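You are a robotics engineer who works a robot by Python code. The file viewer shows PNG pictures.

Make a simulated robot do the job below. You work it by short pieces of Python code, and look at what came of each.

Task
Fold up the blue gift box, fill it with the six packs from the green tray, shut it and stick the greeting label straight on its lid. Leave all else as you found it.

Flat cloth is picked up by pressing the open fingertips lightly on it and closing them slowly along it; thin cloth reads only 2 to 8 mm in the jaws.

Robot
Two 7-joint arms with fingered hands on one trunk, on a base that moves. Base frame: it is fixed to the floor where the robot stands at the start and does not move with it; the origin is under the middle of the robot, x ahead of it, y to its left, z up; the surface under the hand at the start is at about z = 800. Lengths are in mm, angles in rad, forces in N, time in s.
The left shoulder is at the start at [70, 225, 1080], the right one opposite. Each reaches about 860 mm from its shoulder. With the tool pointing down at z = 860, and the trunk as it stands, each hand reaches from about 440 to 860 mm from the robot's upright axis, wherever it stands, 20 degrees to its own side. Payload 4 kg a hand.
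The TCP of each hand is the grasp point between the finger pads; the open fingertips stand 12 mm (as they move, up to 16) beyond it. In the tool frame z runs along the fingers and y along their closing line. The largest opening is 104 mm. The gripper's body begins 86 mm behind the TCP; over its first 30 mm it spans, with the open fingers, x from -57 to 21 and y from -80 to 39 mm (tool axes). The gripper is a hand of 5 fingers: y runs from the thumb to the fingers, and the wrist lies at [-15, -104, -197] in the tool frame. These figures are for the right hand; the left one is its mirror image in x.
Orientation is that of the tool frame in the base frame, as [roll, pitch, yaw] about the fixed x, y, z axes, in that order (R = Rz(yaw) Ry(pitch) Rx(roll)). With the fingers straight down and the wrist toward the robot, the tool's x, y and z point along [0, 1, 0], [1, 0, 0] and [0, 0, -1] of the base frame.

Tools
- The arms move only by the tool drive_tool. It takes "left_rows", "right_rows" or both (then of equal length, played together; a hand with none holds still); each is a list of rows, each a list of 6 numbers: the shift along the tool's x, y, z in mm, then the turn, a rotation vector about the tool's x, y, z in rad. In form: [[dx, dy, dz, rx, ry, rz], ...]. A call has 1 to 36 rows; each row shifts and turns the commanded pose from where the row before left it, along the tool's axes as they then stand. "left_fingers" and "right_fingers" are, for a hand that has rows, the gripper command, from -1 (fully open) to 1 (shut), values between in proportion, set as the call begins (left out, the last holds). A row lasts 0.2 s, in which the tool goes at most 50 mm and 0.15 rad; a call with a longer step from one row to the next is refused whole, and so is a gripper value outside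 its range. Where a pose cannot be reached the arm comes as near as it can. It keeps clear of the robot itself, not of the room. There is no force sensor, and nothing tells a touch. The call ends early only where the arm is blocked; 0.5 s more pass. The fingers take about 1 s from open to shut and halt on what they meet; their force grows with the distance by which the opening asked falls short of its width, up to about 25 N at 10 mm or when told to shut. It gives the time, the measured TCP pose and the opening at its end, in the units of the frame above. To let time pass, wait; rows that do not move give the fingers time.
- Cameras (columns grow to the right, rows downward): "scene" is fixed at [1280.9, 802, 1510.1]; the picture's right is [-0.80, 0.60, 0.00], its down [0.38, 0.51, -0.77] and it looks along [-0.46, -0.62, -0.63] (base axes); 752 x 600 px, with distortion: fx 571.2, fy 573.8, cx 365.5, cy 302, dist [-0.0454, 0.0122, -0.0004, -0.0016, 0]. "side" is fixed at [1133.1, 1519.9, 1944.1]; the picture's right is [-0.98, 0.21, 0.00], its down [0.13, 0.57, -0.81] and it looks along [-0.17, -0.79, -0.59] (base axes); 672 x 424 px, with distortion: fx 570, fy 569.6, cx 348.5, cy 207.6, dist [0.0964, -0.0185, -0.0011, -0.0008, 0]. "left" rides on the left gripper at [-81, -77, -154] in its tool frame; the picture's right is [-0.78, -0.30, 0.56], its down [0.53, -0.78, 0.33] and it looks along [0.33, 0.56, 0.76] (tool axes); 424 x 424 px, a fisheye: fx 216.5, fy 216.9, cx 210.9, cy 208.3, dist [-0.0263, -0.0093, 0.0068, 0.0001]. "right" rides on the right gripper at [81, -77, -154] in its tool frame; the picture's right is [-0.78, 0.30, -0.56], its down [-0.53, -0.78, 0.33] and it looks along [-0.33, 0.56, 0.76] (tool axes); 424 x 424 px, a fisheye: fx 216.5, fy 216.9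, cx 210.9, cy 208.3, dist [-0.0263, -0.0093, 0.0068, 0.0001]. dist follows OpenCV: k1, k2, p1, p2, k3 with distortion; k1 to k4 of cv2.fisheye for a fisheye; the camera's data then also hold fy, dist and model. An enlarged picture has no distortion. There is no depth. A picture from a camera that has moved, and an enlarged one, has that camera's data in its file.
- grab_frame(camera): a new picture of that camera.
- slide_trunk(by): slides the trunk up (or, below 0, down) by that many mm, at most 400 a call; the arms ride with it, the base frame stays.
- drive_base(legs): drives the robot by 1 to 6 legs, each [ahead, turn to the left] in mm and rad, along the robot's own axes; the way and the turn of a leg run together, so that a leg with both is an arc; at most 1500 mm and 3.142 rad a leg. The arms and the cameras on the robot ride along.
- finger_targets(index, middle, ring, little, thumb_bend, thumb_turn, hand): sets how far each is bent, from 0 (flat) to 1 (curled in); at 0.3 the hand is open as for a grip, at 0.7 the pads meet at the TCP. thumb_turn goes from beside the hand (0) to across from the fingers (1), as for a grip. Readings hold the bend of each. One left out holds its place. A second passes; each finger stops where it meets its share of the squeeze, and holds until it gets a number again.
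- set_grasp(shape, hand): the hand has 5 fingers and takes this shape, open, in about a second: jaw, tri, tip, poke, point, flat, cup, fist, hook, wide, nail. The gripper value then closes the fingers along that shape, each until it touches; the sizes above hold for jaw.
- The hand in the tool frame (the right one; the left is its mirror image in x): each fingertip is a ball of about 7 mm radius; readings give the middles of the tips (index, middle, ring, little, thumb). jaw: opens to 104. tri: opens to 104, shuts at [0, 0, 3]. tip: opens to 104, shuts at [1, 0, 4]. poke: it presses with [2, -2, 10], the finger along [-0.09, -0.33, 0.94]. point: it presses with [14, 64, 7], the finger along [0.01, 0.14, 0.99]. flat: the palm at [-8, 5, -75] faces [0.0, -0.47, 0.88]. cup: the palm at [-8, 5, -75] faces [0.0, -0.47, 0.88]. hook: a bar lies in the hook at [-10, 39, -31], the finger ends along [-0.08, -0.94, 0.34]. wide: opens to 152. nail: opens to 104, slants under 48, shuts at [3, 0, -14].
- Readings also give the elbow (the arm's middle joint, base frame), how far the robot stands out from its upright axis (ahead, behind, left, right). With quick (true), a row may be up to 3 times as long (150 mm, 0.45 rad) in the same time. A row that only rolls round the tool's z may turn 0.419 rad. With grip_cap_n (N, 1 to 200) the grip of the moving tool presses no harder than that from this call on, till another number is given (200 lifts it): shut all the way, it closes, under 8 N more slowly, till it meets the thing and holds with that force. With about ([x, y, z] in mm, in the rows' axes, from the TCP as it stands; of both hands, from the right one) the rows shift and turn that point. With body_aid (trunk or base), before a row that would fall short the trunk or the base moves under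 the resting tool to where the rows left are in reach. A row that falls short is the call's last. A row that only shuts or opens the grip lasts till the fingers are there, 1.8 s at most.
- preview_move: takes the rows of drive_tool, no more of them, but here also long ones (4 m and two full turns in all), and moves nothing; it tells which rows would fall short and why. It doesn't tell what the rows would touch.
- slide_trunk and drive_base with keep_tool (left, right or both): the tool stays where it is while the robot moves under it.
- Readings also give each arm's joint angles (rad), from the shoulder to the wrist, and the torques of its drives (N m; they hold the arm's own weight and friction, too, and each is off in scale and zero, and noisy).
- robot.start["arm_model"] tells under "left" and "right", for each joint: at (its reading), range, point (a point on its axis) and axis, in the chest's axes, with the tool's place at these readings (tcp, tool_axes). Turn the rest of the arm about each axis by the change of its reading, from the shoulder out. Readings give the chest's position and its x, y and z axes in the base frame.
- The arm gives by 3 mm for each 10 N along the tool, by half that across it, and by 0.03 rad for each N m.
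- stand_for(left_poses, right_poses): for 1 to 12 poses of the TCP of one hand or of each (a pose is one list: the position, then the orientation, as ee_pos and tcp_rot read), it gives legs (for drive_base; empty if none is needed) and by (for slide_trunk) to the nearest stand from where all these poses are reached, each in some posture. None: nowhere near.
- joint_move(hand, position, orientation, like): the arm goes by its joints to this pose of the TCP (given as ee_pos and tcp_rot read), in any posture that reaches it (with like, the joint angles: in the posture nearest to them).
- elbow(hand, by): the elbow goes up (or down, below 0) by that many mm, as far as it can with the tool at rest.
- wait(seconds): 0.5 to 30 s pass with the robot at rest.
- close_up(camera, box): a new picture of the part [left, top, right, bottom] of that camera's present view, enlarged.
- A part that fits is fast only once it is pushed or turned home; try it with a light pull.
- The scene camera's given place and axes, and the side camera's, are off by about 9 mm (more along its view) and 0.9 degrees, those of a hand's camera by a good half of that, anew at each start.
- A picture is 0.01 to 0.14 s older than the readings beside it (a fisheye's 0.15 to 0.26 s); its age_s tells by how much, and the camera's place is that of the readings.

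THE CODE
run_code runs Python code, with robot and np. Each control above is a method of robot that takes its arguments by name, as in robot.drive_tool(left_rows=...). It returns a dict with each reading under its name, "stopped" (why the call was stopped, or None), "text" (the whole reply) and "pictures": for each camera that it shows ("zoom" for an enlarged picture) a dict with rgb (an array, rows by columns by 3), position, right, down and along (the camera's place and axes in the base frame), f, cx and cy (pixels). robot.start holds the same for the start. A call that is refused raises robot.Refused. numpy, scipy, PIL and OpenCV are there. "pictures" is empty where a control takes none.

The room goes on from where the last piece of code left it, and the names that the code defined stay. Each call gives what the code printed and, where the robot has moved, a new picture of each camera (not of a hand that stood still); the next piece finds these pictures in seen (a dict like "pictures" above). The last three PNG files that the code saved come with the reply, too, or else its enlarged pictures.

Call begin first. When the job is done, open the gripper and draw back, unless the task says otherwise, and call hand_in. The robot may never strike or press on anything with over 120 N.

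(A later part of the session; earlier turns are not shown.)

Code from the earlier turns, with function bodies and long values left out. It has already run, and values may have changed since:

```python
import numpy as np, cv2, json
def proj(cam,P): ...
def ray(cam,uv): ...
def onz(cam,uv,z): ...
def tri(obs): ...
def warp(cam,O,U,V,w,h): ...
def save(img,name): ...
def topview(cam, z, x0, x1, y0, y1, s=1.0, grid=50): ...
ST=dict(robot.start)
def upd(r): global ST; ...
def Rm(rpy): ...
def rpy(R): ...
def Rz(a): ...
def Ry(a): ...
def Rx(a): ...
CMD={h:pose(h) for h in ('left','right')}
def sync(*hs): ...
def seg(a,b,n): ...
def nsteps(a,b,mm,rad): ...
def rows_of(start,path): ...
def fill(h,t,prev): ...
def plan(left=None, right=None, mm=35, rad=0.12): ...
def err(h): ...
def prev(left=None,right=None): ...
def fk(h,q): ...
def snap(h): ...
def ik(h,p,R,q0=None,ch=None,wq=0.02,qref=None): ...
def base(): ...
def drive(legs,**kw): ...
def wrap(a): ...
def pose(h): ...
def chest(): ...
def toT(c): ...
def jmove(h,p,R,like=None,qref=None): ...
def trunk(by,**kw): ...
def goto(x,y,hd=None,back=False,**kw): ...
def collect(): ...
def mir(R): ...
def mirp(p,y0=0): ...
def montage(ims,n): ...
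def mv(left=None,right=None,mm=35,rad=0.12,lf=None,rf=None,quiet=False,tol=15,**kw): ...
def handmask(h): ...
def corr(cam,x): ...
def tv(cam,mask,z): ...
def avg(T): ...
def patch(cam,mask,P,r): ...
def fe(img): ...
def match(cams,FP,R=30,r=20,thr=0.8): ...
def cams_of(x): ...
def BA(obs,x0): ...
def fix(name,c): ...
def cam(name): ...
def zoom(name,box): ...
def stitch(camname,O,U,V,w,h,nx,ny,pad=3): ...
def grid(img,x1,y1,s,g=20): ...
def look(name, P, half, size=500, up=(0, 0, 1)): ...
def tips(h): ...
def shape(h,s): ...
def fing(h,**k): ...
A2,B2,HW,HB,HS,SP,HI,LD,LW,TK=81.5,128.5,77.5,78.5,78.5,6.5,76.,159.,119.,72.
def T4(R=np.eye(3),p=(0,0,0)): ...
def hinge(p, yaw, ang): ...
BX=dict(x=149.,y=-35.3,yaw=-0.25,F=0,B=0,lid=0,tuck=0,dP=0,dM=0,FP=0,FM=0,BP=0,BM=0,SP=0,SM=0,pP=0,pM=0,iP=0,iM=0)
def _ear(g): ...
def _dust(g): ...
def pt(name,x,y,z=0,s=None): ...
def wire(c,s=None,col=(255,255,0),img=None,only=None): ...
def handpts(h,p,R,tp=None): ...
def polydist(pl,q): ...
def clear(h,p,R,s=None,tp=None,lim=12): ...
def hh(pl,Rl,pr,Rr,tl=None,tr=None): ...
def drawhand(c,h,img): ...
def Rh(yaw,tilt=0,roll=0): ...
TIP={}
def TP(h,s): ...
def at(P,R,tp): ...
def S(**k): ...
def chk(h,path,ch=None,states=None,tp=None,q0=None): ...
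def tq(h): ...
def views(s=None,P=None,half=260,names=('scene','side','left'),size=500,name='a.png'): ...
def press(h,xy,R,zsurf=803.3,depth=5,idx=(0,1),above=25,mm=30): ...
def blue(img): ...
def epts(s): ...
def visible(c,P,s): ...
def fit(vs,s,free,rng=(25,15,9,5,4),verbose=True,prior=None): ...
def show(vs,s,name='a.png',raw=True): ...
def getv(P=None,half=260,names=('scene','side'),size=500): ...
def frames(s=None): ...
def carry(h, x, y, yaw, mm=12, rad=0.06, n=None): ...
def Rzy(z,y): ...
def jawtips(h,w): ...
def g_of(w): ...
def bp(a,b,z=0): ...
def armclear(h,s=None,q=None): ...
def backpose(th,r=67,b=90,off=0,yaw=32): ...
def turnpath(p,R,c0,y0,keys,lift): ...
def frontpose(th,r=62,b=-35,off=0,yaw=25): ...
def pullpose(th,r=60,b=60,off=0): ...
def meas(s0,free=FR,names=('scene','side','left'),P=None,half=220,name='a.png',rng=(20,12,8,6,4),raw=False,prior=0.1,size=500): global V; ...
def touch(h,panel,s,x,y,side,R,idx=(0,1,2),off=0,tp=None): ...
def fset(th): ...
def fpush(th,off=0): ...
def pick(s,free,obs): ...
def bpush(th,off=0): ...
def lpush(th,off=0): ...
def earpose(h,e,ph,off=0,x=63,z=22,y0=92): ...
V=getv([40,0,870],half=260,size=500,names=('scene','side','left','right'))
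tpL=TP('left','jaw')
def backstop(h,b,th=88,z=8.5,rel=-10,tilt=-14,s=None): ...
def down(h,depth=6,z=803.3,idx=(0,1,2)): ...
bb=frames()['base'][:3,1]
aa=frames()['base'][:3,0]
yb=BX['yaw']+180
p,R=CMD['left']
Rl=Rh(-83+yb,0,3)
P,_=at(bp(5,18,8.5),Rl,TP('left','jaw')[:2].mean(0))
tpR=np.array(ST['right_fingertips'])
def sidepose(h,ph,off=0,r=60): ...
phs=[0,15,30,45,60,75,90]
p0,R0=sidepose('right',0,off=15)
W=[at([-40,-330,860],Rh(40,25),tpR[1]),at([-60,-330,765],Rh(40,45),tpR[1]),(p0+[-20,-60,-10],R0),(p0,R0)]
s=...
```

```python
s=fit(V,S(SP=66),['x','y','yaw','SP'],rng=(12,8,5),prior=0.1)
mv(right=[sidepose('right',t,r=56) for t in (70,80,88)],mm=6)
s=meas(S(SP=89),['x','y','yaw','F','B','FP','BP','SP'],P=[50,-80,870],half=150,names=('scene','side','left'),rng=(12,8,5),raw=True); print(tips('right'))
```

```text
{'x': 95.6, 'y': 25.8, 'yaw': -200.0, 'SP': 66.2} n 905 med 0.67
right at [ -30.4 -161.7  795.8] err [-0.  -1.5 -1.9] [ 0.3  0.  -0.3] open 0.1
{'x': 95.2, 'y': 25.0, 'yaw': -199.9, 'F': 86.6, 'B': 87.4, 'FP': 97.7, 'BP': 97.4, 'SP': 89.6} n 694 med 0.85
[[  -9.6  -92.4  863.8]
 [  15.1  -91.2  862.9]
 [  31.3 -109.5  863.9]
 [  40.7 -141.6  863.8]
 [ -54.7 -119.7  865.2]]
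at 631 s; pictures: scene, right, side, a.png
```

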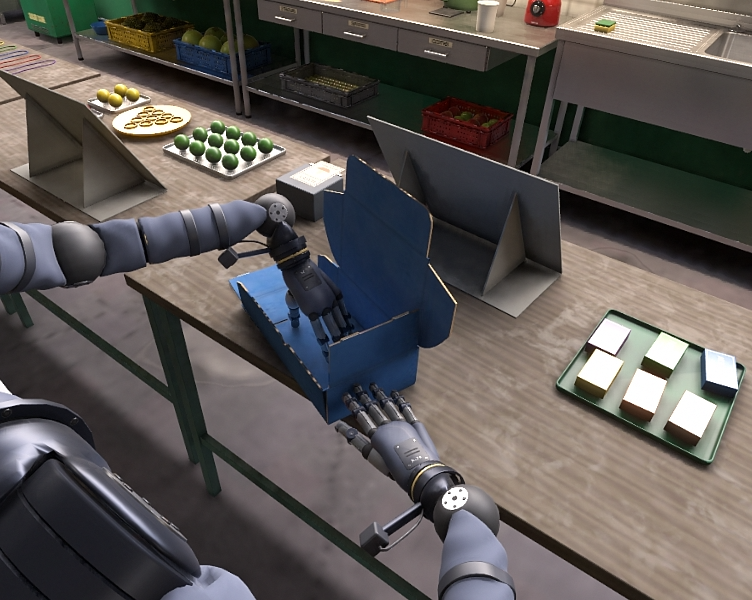

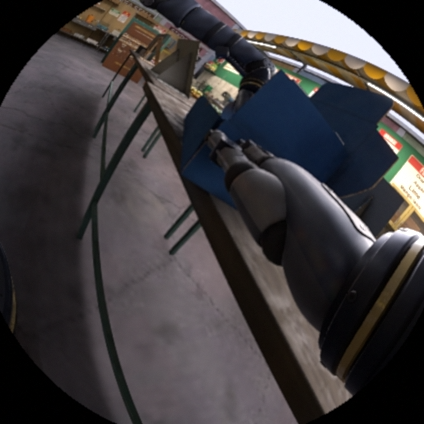

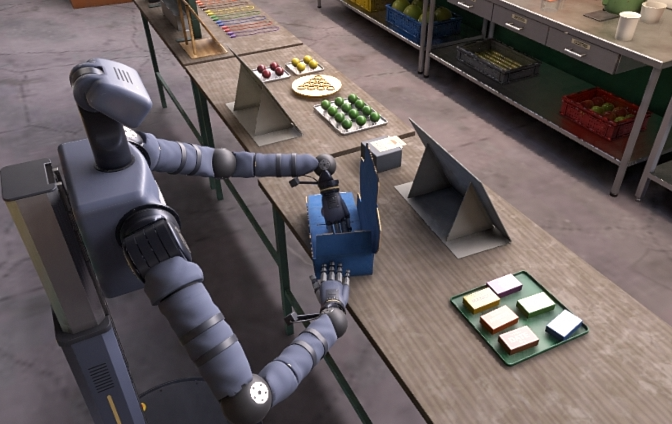

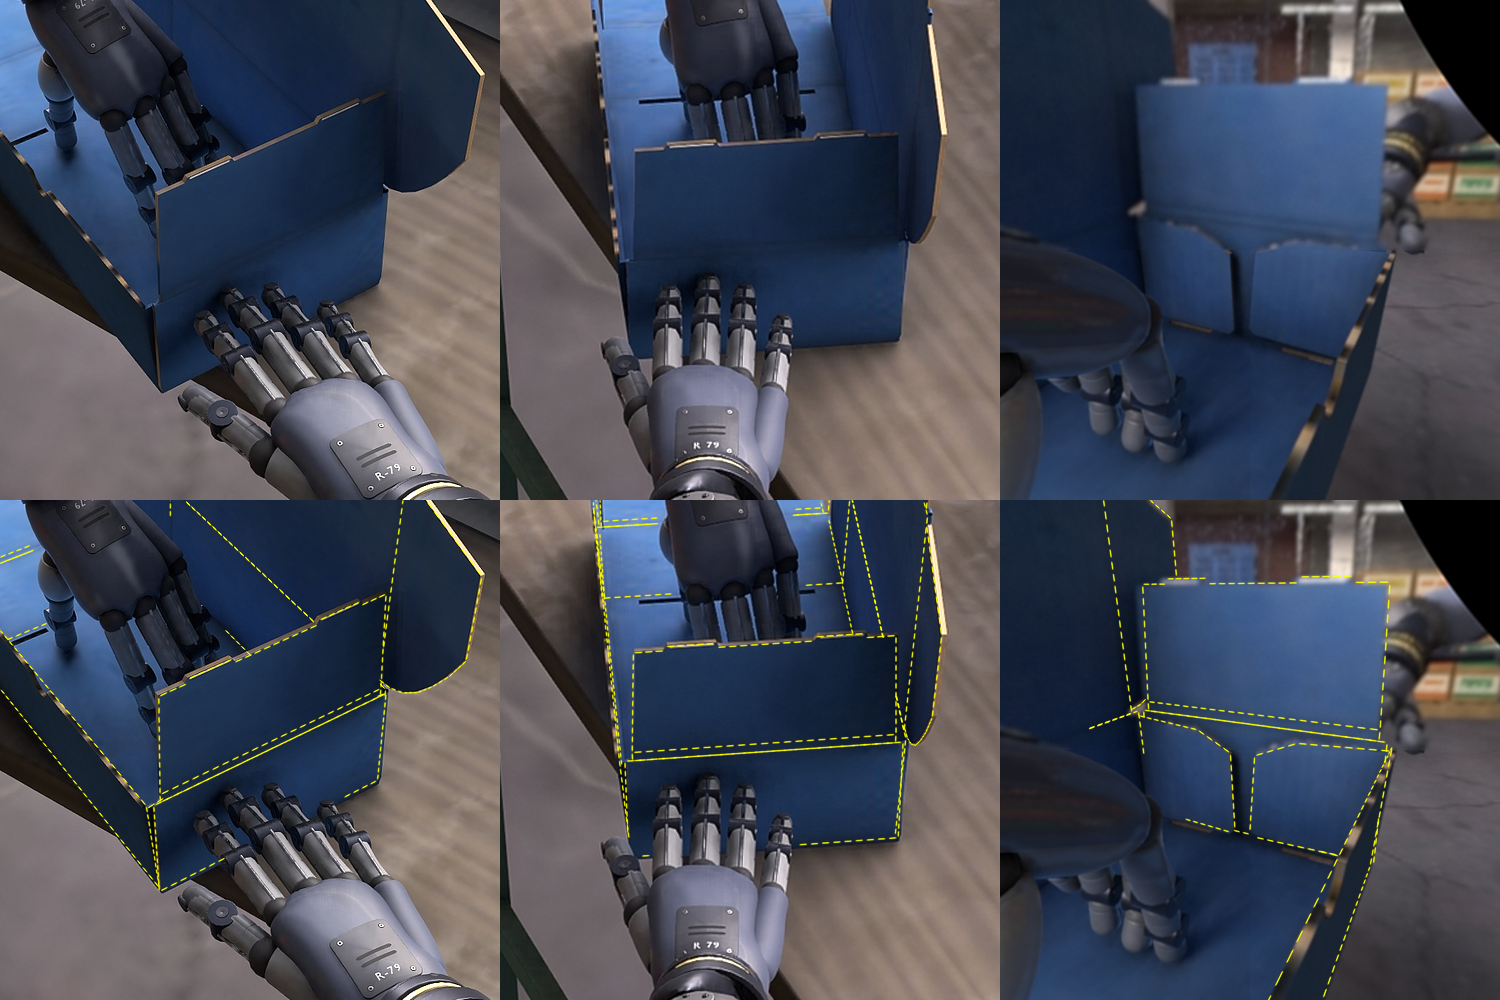

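```python
import time, inspect
try:
    BX.update(s)
except Exception as e: print(e)
print(BX)
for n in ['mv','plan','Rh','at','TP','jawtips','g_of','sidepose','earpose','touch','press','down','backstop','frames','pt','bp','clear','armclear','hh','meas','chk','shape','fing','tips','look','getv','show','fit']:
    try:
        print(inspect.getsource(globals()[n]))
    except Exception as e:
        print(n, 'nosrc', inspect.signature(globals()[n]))
```

```text
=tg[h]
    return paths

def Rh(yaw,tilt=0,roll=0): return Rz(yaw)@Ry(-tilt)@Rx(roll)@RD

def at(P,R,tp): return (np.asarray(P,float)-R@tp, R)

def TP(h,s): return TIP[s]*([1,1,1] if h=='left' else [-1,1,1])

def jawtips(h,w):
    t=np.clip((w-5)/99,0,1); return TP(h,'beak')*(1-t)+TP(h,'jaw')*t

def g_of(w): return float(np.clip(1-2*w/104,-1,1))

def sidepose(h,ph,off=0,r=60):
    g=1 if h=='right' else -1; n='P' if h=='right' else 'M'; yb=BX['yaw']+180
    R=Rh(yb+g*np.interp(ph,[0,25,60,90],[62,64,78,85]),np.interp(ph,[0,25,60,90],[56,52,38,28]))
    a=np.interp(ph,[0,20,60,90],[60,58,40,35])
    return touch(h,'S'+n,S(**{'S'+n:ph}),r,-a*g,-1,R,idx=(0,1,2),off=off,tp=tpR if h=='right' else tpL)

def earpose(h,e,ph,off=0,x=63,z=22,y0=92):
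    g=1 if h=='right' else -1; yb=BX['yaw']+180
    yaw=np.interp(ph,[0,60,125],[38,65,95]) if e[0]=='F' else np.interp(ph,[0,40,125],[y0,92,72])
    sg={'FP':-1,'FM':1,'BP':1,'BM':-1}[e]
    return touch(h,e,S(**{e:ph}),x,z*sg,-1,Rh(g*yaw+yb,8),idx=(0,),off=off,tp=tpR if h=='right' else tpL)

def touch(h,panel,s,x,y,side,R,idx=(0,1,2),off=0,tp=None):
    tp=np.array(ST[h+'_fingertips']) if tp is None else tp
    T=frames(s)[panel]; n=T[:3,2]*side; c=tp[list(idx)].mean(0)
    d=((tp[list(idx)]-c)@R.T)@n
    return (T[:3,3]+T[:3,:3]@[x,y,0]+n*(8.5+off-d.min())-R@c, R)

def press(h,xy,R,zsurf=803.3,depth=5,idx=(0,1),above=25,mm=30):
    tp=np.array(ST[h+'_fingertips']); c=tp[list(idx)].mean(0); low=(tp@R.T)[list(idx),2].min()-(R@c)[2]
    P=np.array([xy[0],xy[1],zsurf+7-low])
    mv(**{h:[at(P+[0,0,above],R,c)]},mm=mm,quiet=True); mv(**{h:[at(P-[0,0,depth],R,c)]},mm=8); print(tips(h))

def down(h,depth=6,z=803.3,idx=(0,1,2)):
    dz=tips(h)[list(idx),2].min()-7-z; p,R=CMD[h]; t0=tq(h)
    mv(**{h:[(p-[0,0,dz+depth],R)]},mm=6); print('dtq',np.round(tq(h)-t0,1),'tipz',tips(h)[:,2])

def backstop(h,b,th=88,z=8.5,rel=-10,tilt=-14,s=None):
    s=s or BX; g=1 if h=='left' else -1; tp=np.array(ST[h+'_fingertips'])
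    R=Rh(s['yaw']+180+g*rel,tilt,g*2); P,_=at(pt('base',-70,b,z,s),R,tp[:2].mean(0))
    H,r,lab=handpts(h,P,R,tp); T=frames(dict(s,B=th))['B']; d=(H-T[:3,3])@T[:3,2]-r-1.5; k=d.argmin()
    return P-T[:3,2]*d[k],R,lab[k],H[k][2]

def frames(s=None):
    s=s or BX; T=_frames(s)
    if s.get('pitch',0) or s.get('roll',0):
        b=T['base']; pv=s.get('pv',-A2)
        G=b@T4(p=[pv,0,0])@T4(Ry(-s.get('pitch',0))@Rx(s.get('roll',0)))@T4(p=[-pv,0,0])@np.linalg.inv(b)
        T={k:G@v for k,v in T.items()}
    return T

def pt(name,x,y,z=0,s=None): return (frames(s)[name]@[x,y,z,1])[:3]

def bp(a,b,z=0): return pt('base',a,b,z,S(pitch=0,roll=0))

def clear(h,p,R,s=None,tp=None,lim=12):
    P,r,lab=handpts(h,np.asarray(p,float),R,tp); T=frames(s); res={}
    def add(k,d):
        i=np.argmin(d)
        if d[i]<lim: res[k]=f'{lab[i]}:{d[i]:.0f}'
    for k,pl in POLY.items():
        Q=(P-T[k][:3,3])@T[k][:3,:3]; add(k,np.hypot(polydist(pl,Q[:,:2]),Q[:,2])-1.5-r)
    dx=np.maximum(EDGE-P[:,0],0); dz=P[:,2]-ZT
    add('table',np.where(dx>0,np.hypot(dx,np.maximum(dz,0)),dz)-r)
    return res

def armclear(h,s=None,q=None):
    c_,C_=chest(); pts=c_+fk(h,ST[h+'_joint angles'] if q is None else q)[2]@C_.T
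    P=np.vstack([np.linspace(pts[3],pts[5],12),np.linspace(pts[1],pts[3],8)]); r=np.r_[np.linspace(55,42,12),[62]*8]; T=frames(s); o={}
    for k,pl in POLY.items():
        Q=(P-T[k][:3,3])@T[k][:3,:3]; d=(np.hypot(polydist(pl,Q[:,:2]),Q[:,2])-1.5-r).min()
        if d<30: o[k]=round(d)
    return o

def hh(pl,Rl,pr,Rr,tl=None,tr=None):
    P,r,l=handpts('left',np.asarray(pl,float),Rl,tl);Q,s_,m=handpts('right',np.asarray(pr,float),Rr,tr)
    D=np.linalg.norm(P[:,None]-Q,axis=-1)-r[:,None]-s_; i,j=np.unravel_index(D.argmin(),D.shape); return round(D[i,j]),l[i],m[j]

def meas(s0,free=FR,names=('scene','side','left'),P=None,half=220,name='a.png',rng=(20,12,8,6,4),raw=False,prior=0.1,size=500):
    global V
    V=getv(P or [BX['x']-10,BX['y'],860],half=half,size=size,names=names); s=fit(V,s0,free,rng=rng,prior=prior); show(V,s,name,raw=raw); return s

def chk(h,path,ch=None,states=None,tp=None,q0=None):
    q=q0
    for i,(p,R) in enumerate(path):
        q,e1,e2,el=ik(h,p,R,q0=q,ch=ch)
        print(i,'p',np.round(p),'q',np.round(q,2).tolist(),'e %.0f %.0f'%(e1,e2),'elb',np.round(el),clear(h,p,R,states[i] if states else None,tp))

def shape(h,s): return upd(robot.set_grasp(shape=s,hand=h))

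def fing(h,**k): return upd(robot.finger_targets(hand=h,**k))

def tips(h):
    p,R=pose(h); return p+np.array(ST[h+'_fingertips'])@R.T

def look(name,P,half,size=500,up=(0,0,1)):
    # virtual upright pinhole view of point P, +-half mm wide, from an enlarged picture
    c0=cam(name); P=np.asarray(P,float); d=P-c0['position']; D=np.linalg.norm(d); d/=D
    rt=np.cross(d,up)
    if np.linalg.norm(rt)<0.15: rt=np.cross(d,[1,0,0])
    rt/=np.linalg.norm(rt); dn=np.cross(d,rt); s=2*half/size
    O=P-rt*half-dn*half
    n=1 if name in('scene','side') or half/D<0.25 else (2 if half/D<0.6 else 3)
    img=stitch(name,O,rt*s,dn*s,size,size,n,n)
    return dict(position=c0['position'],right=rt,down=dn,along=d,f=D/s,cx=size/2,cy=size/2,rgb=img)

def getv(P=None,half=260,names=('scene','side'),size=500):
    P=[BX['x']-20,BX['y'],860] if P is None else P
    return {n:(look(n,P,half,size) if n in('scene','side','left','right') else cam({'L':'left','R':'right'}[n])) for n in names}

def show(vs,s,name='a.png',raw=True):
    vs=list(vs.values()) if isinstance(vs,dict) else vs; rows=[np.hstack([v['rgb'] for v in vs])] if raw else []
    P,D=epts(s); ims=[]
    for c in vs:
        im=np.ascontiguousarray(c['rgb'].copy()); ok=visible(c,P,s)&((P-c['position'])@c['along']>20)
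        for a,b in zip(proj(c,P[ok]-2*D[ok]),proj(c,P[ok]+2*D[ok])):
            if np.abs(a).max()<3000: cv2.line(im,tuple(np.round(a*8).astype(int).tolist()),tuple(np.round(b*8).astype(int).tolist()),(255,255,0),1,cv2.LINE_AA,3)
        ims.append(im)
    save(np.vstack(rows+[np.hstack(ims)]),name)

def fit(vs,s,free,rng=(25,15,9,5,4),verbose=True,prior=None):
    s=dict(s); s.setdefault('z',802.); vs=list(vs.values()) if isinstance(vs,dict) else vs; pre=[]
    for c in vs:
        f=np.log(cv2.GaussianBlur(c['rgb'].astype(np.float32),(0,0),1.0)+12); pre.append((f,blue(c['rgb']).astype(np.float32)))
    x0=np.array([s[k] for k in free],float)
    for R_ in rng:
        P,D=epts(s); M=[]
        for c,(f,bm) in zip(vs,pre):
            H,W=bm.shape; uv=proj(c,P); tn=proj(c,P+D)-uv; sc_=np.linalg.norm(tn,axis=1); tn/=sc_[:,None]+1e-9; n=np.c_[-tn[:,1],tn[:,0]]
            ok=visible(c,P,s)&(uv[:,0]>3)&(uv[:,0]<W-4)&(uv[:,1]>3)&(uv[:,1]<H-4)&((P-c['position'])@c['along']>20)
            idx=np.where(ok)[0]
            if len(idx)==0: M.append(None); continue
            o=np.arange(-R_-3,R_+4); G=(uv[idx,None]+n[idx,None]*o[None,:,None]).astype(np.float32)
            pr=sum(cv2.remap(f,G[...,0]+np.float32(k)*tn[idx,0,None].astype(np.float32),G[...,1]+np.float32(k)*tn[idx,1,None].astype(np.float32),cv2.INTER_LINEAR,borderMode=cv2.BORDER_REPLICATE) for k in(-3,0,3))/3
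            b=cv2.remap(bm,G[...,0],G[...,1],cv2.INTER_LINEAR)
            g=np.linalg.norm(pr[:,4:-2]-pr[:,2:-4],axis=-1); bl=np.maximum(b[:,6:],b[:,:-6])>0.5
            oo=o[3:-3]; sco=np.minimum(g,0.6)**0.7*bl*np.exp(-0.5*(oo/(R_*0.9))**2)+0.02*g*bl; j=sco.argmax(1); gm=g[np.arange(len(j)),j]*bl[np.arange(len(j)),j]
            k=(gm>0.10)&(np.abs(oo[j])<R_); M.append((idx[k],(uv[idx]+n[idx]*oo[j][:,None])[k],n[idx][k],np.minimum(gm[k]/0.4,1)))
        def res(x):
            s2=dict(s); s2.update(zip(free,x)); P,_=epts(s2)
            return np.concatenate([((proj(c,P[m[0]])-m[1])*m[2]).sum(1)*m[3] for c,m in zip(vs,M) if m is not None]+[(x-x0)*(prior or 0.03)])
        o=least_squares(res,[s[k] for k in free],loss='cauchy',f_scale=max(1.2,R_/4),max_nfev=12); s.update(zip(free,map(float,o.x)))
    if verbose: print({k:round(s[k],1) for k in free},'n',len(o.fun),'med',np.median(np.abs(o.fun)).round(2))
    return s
at 631 s; pictures: none, as the robot has not moved
```

```python
print({k:round(v,1) for k,v in BX.items()})
print(TIP)
V=getv([BX['x'],BX['y']-40,860],half=220,size=500,names=('scene','side','left'))
show(V,BX,'a.png',raw=True)
```

```text
{'x': 95.2, 'y': 25.0, 'yaw': -199.9, 'F': 86.6, 'B': 87.4, 'lid': 0, 'tuck': 0, 'dP': 0, 'dM': 0, 'FP': 97.7, 'FM': 1.2, 'BP': 97.4, 'BM': 0.3, 'SP': 89.6, 'SM': 1.4, 'pP': 0, 'pM': 0, 'iP': 0, 'iM': 0, 'z': 803.0, 'pitch': 0, 'roll': 0}
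{'flat': array([[-10.6,  94.7, -21.5],
       [  9.6, 102. , -15.1],
       [ 31.8,  90.3, -17.6],
       [ 53. ,  70.5, -29.9],
       [-46. ,  53. , -44.8]]), 'jaw': array([[ -6.5,  58. ,   1.9],
       [ 11.2,  58.8,   3.3],
       [ 28.5,  60.5,  -0.3],
       [ 43.2,  57.1, -19. ],
       [ -0.6, -58.9,   1.9]]), 'beak': array([[ -6.5,   5.8,   3. ],
       [ 11.2,   8. ,   3.2],
       [ 28.5,  10.3,   0.6],
       [ 42. ,  11.7, -12. ],
       [ -0.5,  -6.2,   0.3]]), 'point': array([[-14. ,  64.1,  -1. ],
       [  9.4,  -8.2, -52.4],
       [ 25.3,  -8.5, -58.8],
       [ 38. , -10.3, -60.8],
       [-17.7,  33.8, -26.6]]), 'poke': array([[ -2.3,   6.5,   4.5],
       [  9. ,  -3.2, -45.5],
       [ 24.7,  -6.8, -49.1],
       [ 37.9,  -7.9, -55.4],
       [-10.7,   1.2, -39.2]])}
at 636 s; pictures: a.png
```

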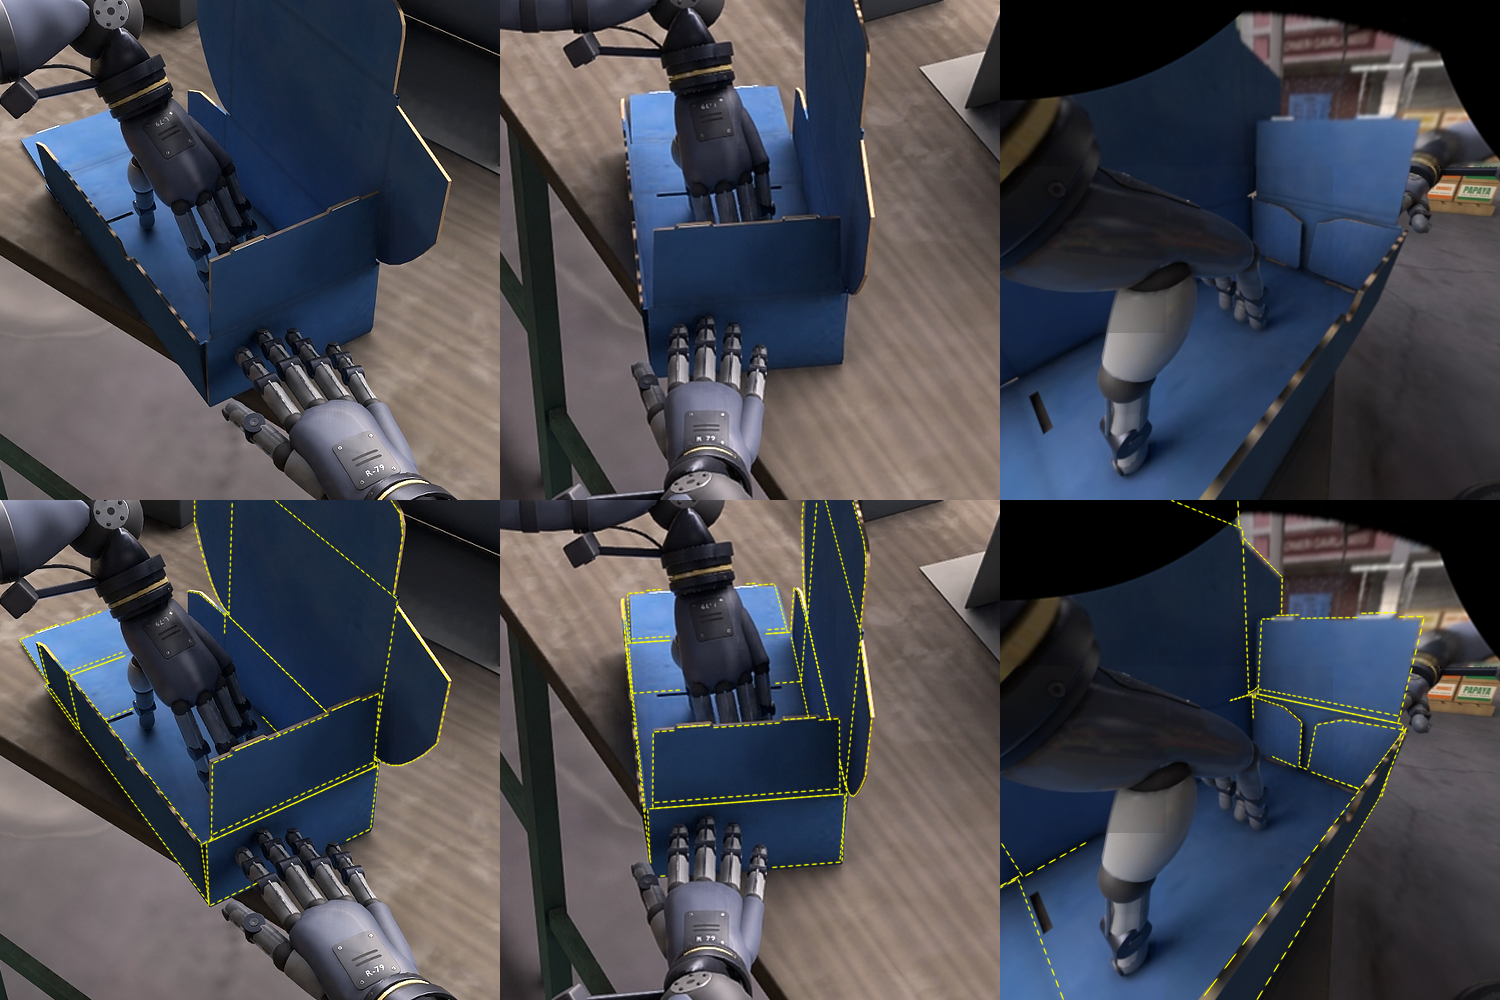

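```python
def rstate(n,S_,psi):
    p=min(90,psi*0.6); return S(**{'S'+n:S_,'p'+n:p,'i'+n:psi-p})
def rollpose(h,S_,psi,w,tilt,r=52,off=0,a=4,idx=(0,1,2)):
    g=1 if h=='right' else -1; n='P' if h=='right' else 'M'; yb=BX['yaw']+180
    return touch(h,'i'+n,rstate(n,S_,psi),r,-a*g,-1,Rh(yb+g*90,tilt),idx=idx,off=off,tp=jawtips(h,w))
def uz(P,n='P'):
    T=frames(S())['base']; Q=(np.atleast_2d(P)-T[:3,3])@T[:3,:3]
    return np.round(np.c_[Q[:,0],B2-Q[:,1]*(1 if n=='P' else -1),Q[:,2]],1)
K=[(55,0,55,48),(70,0,55,40),(90,0,55,32),(90,30,55,28),(90,60,55,24),(90,90,55,20),(90,120,55,14),(90,150,42,8),(90,165,30,4),(90,180,19,0)]
q=None
for S_,psi,w,t in K:
    p,R=rollpose('right',S_,psi,w,t); tp=jawtips('right',w)
    q,e1,e2,el=ik('right',p,R,q0=q)
    print(S_,psi,np.round(p),'tip',uz(p+R@tp[1])[0],'th',uz(p+R@tp[4])[0],'e %.0f %.0f'%(e1,e2),np.round(q,2),clear('right',p,R,rstate('P',S_,psi),tp,lim=8),hh(*pose('left'),p,R,tr=tp))
print(clear('left',*pose('left'),rstate('P',90,90),lim=40),clear('left',*pose('left'),rstate('P',90,120),lim=40))
print(ST['right_joint angles'])
```

```text
55 0 [  -0. -195.  886.] tip [  3.9 -85.8 105.6] th [  15.6 -131.9   57.6] e 0 0 [ 0.1  0.3  0.1  1.6  1.8 -1.4 -1.4] {'iP': 'f1:-5'} (195, np.str_('f0'), np.str_('f1'))
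70 0 [   9. -169.  908.] tip [  3.9 -55.2 124.3] th [  15.6 -107.5   83.3] e 0 0 [ 0.2  0.5 -0.   1.7  1.7 -1.2 -1.1] {'iP': 'f1:-4'} (171, np.str_('f0'), np.str_('f1'))
90 0 [  24. -127.  924.] tip [  3.9  -8.5 135.8] th [ 15.6 -66.1 102.4] e 0 0 [ 0.4  0.6 -0.3  1.8  1.6 -1.1 -0.9] {'iP': 'f1:-1'} (133, np.str_('f1'), np.str_('f1'))
90 30 [  34. -101.  923.] tip [  3.9  20.2 133.2] th [ 15.6 -39.5 103.9] e 0 0 [ 0.5  0.6 -0.4  1.8  1.5 -1.1 -0.8] {'iP': 'f1:0'} (106, np.str_('f1'), np.str_('f1'))
90 60 [ 42. -79. 909.] tip [  3.9  44.3 117. ] th [ 15.6 -17.3  91.9] e 0 0 [ 0.6  0.5 -0.6  1.7  1.4 -1.  -0.7] {'iP': 'f1:0'} (77, np.str_('f1'), np.str_('f1'))
90 90 [ 46. -67. 885.] tip [ 3.9 57.5 90.8] th [15.6 -5.7 70.1] e 0 0 [ 0.6  0.5 -0.6  1.7  1.3 -1.  -0.7] {'SP': 'th:-3', 'pP': 'th:1', 'iP': 'f1:-0'} (54, np.str_('f1'), np.str_('f1'))
90 120 [ 45. -69. 860.] tip [ 3.9 56.4 61.9] th [15.6 -8.6 47.9] e 0 0 [ 0.6  0.5 -0.7  1.6  1.3 -1.1 -0.6] {'SP': 'th:-0', 'iP': 'f0:0'} (45, np.str_('f1'), np.str_('f1'))
90 150 [ 42. -77. 840.] tip [ 3.9 41.5 37.4] th [ 15.6 -11.2  32.4] e 0 0 [ 0.7  0.5 -0.8  1.6  1.2 -1.1 -0.6] {'SP': 'th:2', 'iP': 'f0:0'} (52, np.str_('f0'), np.str_('f1'))
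90 165 [ 40. -82. 835.] tip [ 3.9 30.1 29.9] th [ 15.6 -10.3  29.6] e 0 0 [ 0.7  0.5 -0.8  1.6  1.2 -1.1 -0.6] {'SP': 'th:1', 'iP': 'f0:-0'} (59, np.str_('f0'), np.str_('f0'))
90 180 [ 38. -89. 832.] tip [ 3.9 17.  25.5] th [ 15.6 -11.8  28.2] e 0 0 [ 0.7  0.5 -0.8  1.6  1.1 -1.2 -0.5] {'FP': 'f0:-4', 'BP': 'f2:-1', 'SP': 'th:3', 'iP': 'f0:-0'} (65, np.str_('f0'), np.str_('f1'))
{'base': 'th:0', 'iP': 'f0:32', 'SM': 'th:23', 'table': 'th:4'} {'base': 'th:0', 'iP': 'f0:33', 'SM': 'th:23', 'table': 'th:4'}
[0.257, 0.892, -0.73, 1.745, 1.927, -0.534, -1.246]
at 636 s; pictures: none, as the robot has not moved
```

```python
mv(right=[sidepose('right',ph,r=56) for ph in (75,60,48)],mm=14,quiet=True)
p,R=CMD['right']; bb_=frames()['base'][:3,1]
mv(right=[(p+bb_*85+[0,0,25],R)],mm=30)
V=getv([BX['x'],BX['y']-80,860],half=220,size=500,names=('scene','side','left'))
s=fit(V,S(SP=60),['SP','FP','BP','x','y','yaw','F','B'],rng=(20,12,8,6,4),prior=0.1); show(V,s,'a.png',raw=False)
```

```text
right at [ -78.6 -246.7  780.6] err [ 1.4  0.5 -0.8] [ 0.1  0.  -0. ] open 0.1
{'SP': 66.4, 'FP': 98.5, 'BP': 98.0, 'x': 95.1, 'y': 24.8, 'yaw': -200.0, 'F': 86.5, 'B': 87.3} n 1068 med 0.6
at 645 s; pictures: scene, right, side, a.png
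```

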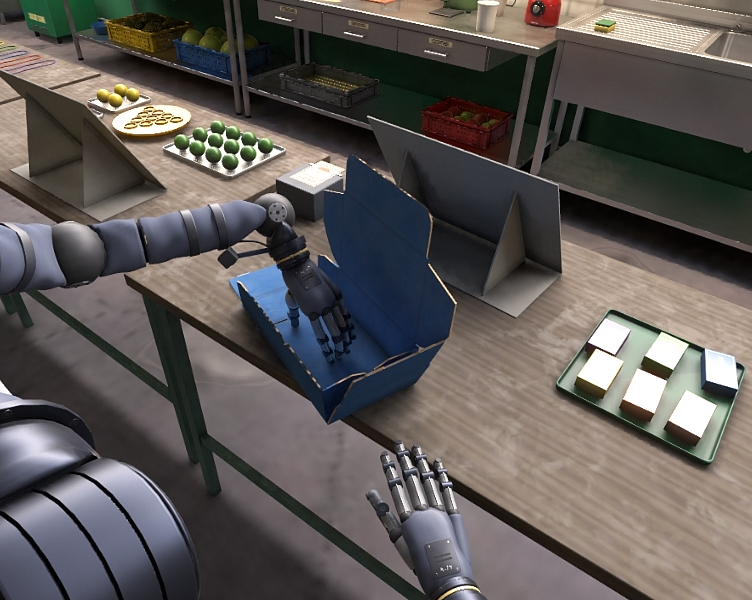

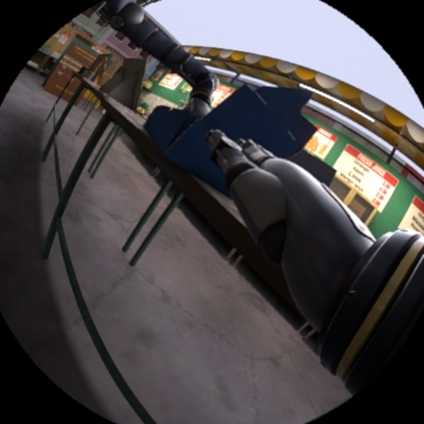

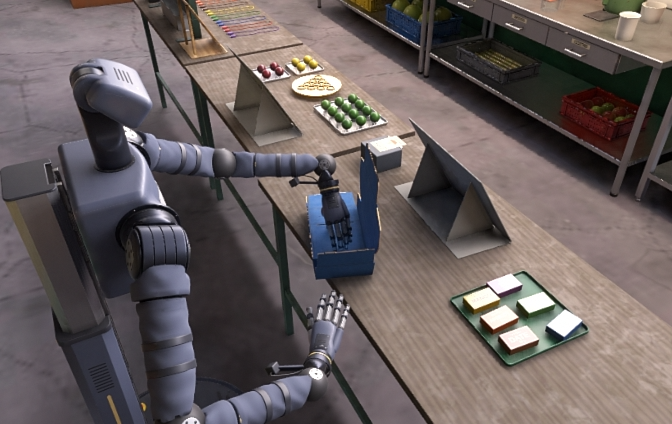

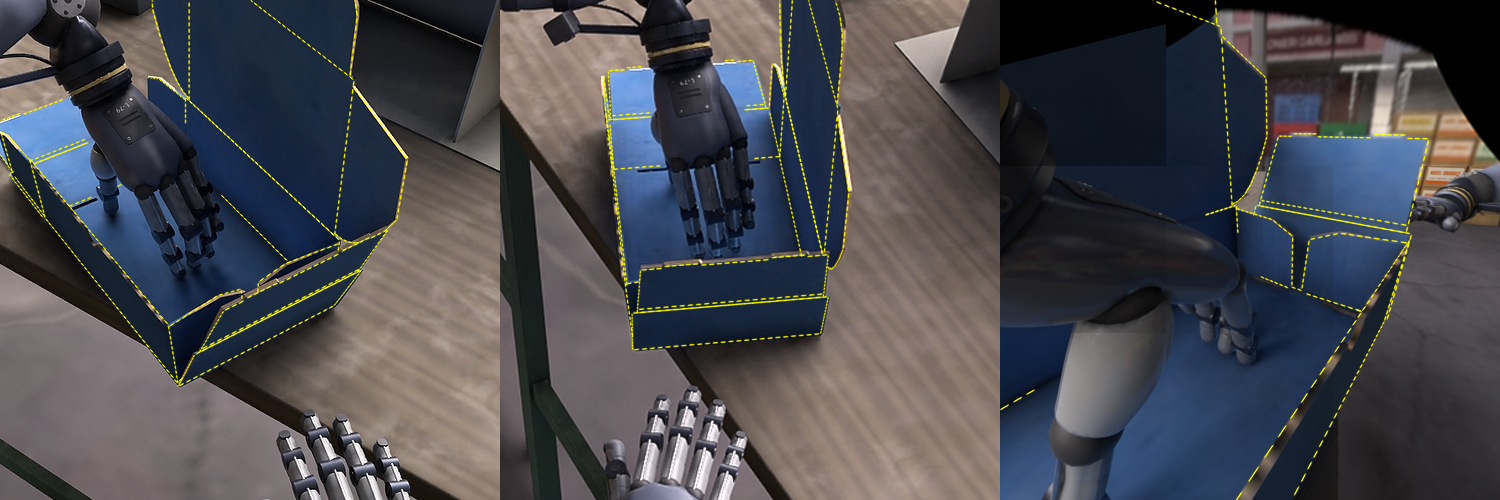

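```python
BX.update(s)
p,R=CMD['right']
p1,R1=rollpose('right',66,0,55,42,off=45)
print(p1)
mv(right=[(p+[-10,-15,110],R)],mm=40,quiet=True)
shape('right','jaw')
print(clear('right',*pose('right'),lim=60))
mv(right=[(p1+bb_*15,R1)],mm=35,rf=g_of(55))
print(np.array(ST['right_fingertips']),jawtips('right',55)); print(ST['right_joint angles'],clear('right',*pose('right'),lim=60))
```

```text
[  -8.3 -214.9  884.7]
{}
right at [ -10.2 -228.8  884.2] err [ 3.2  0.2 -0.5] [ 0.1 -0.  -0.2] open 56.4
[[  6.1  33.7   4.3]
 [-11.1  36.2   3.8]
 [-27.1  36.9   0.3]
 [-42.5  36.9 -12.7]
 [  0.  -35.2   3.4]] [[  6.5  32.2   2.4]
 [-11.2  33.7   3.3]
 [-28.5  35.7   0.1]
 [-42.6  34.6 -15.5]
 [  0.6 -32.8   1.1]]
[0.166, 0.894, -0.351, 1.634, 2.283, -0.941, -1.518] {'iP': 'f1:53', 'table': 'th:58'}
at 651 s; pictures: scene, right, side
```

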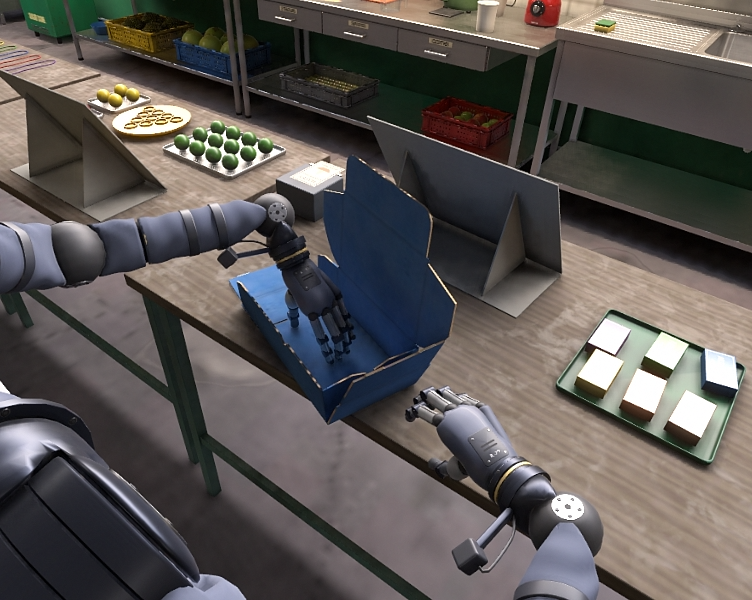

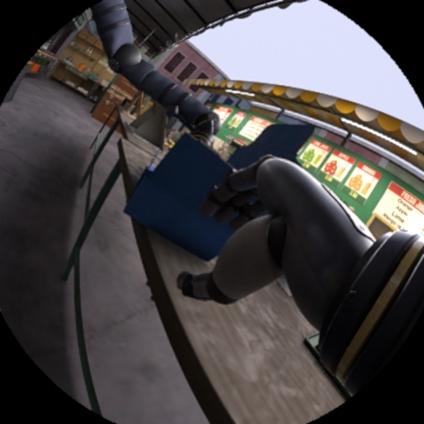

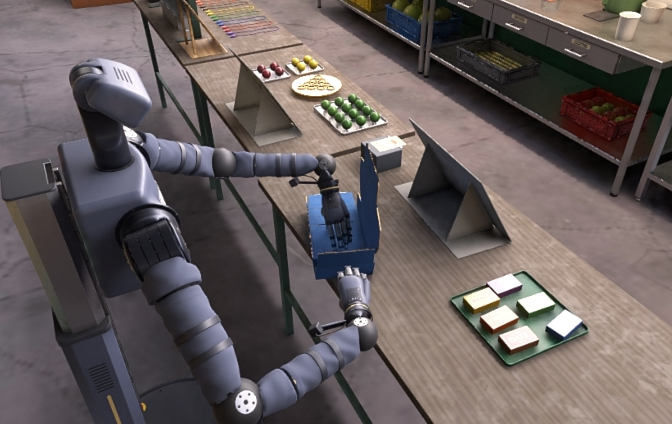

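```python
_jt=jawtips
def jawtips(h,w):
    return _jt(h,w+4*np.interp(w,[0,20,70,104],[0,1,1,0]))+[0,0,1]
path=[rollpose('right',66,0,55,40,off=6),rollpose('right',78,0,55,36),rollpose('right',90,0,55,32),rollpose('right',90,30,55,28),rollpose('right',90,60,55,24)]
mv(right=path,mm=10,rad=0.05)
print(uz(tips('right')))
V=getv(list(bp(0,100,70)),half=150,size=500,names=('scene','side','left'))
s=fit(V,rstate('P',90,60),['SP','pP','iP','FP','BP','x','y','yaw','F','B'],rng=(20,12,8,6,4),prior=0.1); show(V,s,'a.png',raw=True)
```

```text
right at [ 41.7 -82.3 909.7] err [ 1.3 -0.9  0.4] [ 0.5  0.1 -0.1] open 55.1
[[ 19.5  42.1 116.7]
 [  2.3  42.6 117.9]
 [-13.7  42.5 121.2]
 [-29.1  37.9 133.3]
 [ 13.6 -21.1  89.1]]
{'SP': 92.0, 'pP': 80.0, 'iP': -25.4, 'FP': 99.4, 'BP': 100.4, 'x': 94.5, 'y': 23.0, 'yaw': -200.1, 'F': 86.7, 'B': 87.5} n 592 med 0.73
at 659 s; pictures: scene, right, side, a.png
```

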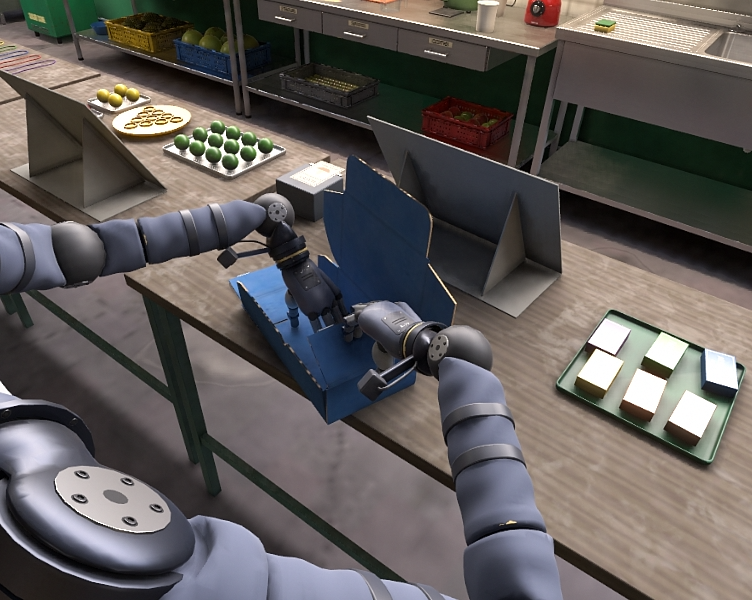

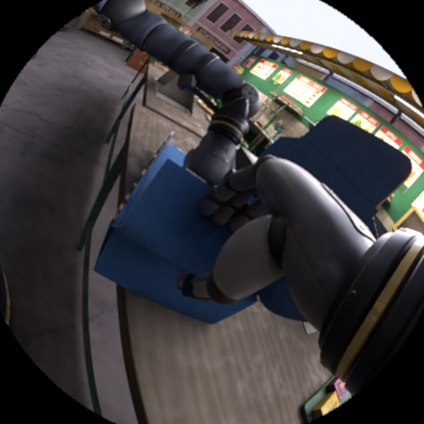

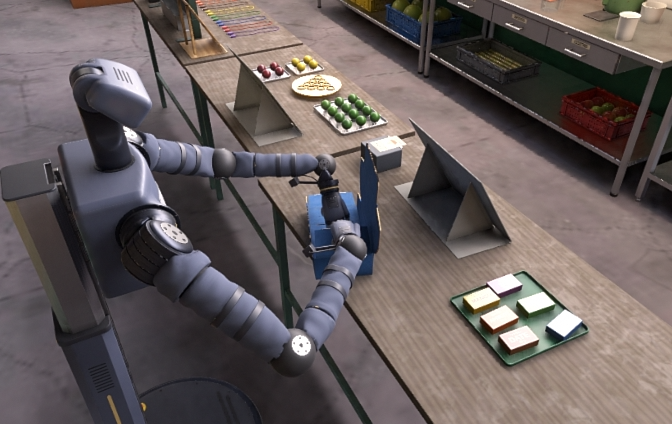

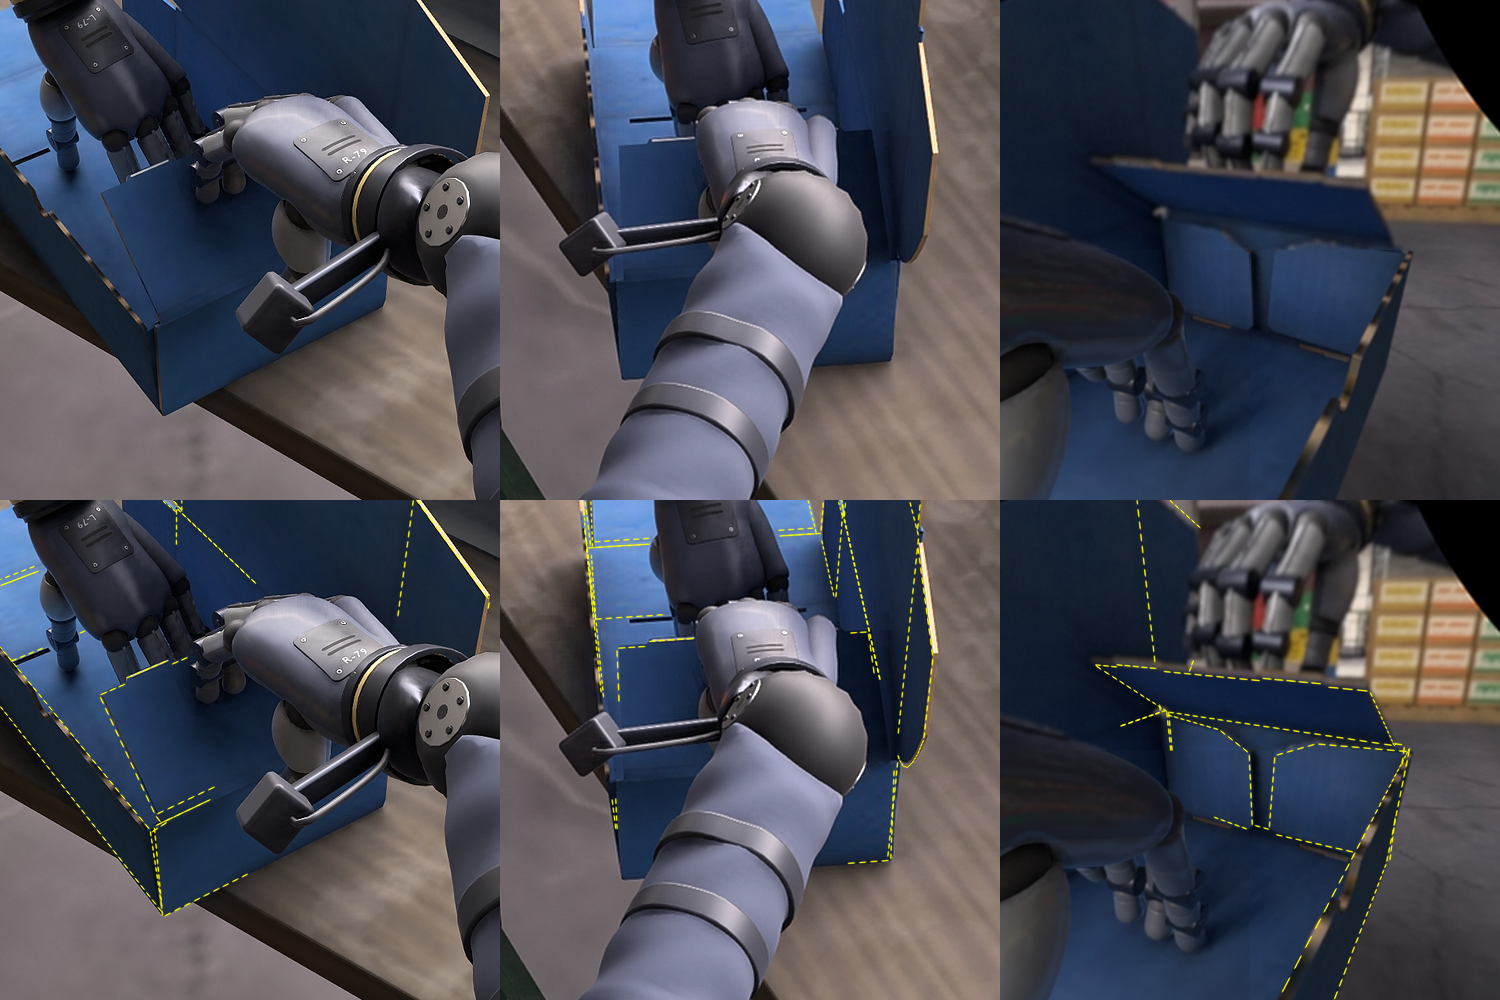

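```python
t0=tq('right')
path=[rollpose('right',90,75,55,22),rollpose('right',90,90,55,20),rollpose('right',90,105,55,17),rollpose('right',90,120,55,14)]
mv(right=path,mm=7,rad=0.05)
print(uz(tips('right')),tq('right')-t0)
V=getv(list(bp(0,100,60)),half=150,size=500,names=('scene','side','left'))
s=fit(V,rstate('P',90,117),['SP','iP','x','y','yaw','F','B'],rng=(20,12,8,6,4),prior=0.1); print(s['pP']+s['iP']); show(V,s,'a.png',raw=True)
```

```text
right at [ 47.1 -71.8 861. ] err [ 3.1 -0.5  0.7] [ 0.5 -0.  -0. ] open 55.9
[[ 17.3  56.3  62.7]
 [  1.1  58.4  62.8]
 [-15.1  56.2  66.6]
 [-30.6  53.8  79.4]
 [ 12.  -11.9  45.9]] [-0.8  0.6  0.   0.  -0.2 -0.4 -0.1]
{'SP': 93.4, 'iP': 44.5, 'x': 94.3, 'y': 22.4, 'yaw': -200.0, 'F': 87.3, 'B': 87.6} n 494 med 0.38
114.66808318005268
at 666 s; pictures: scene, right, side, a.png
```

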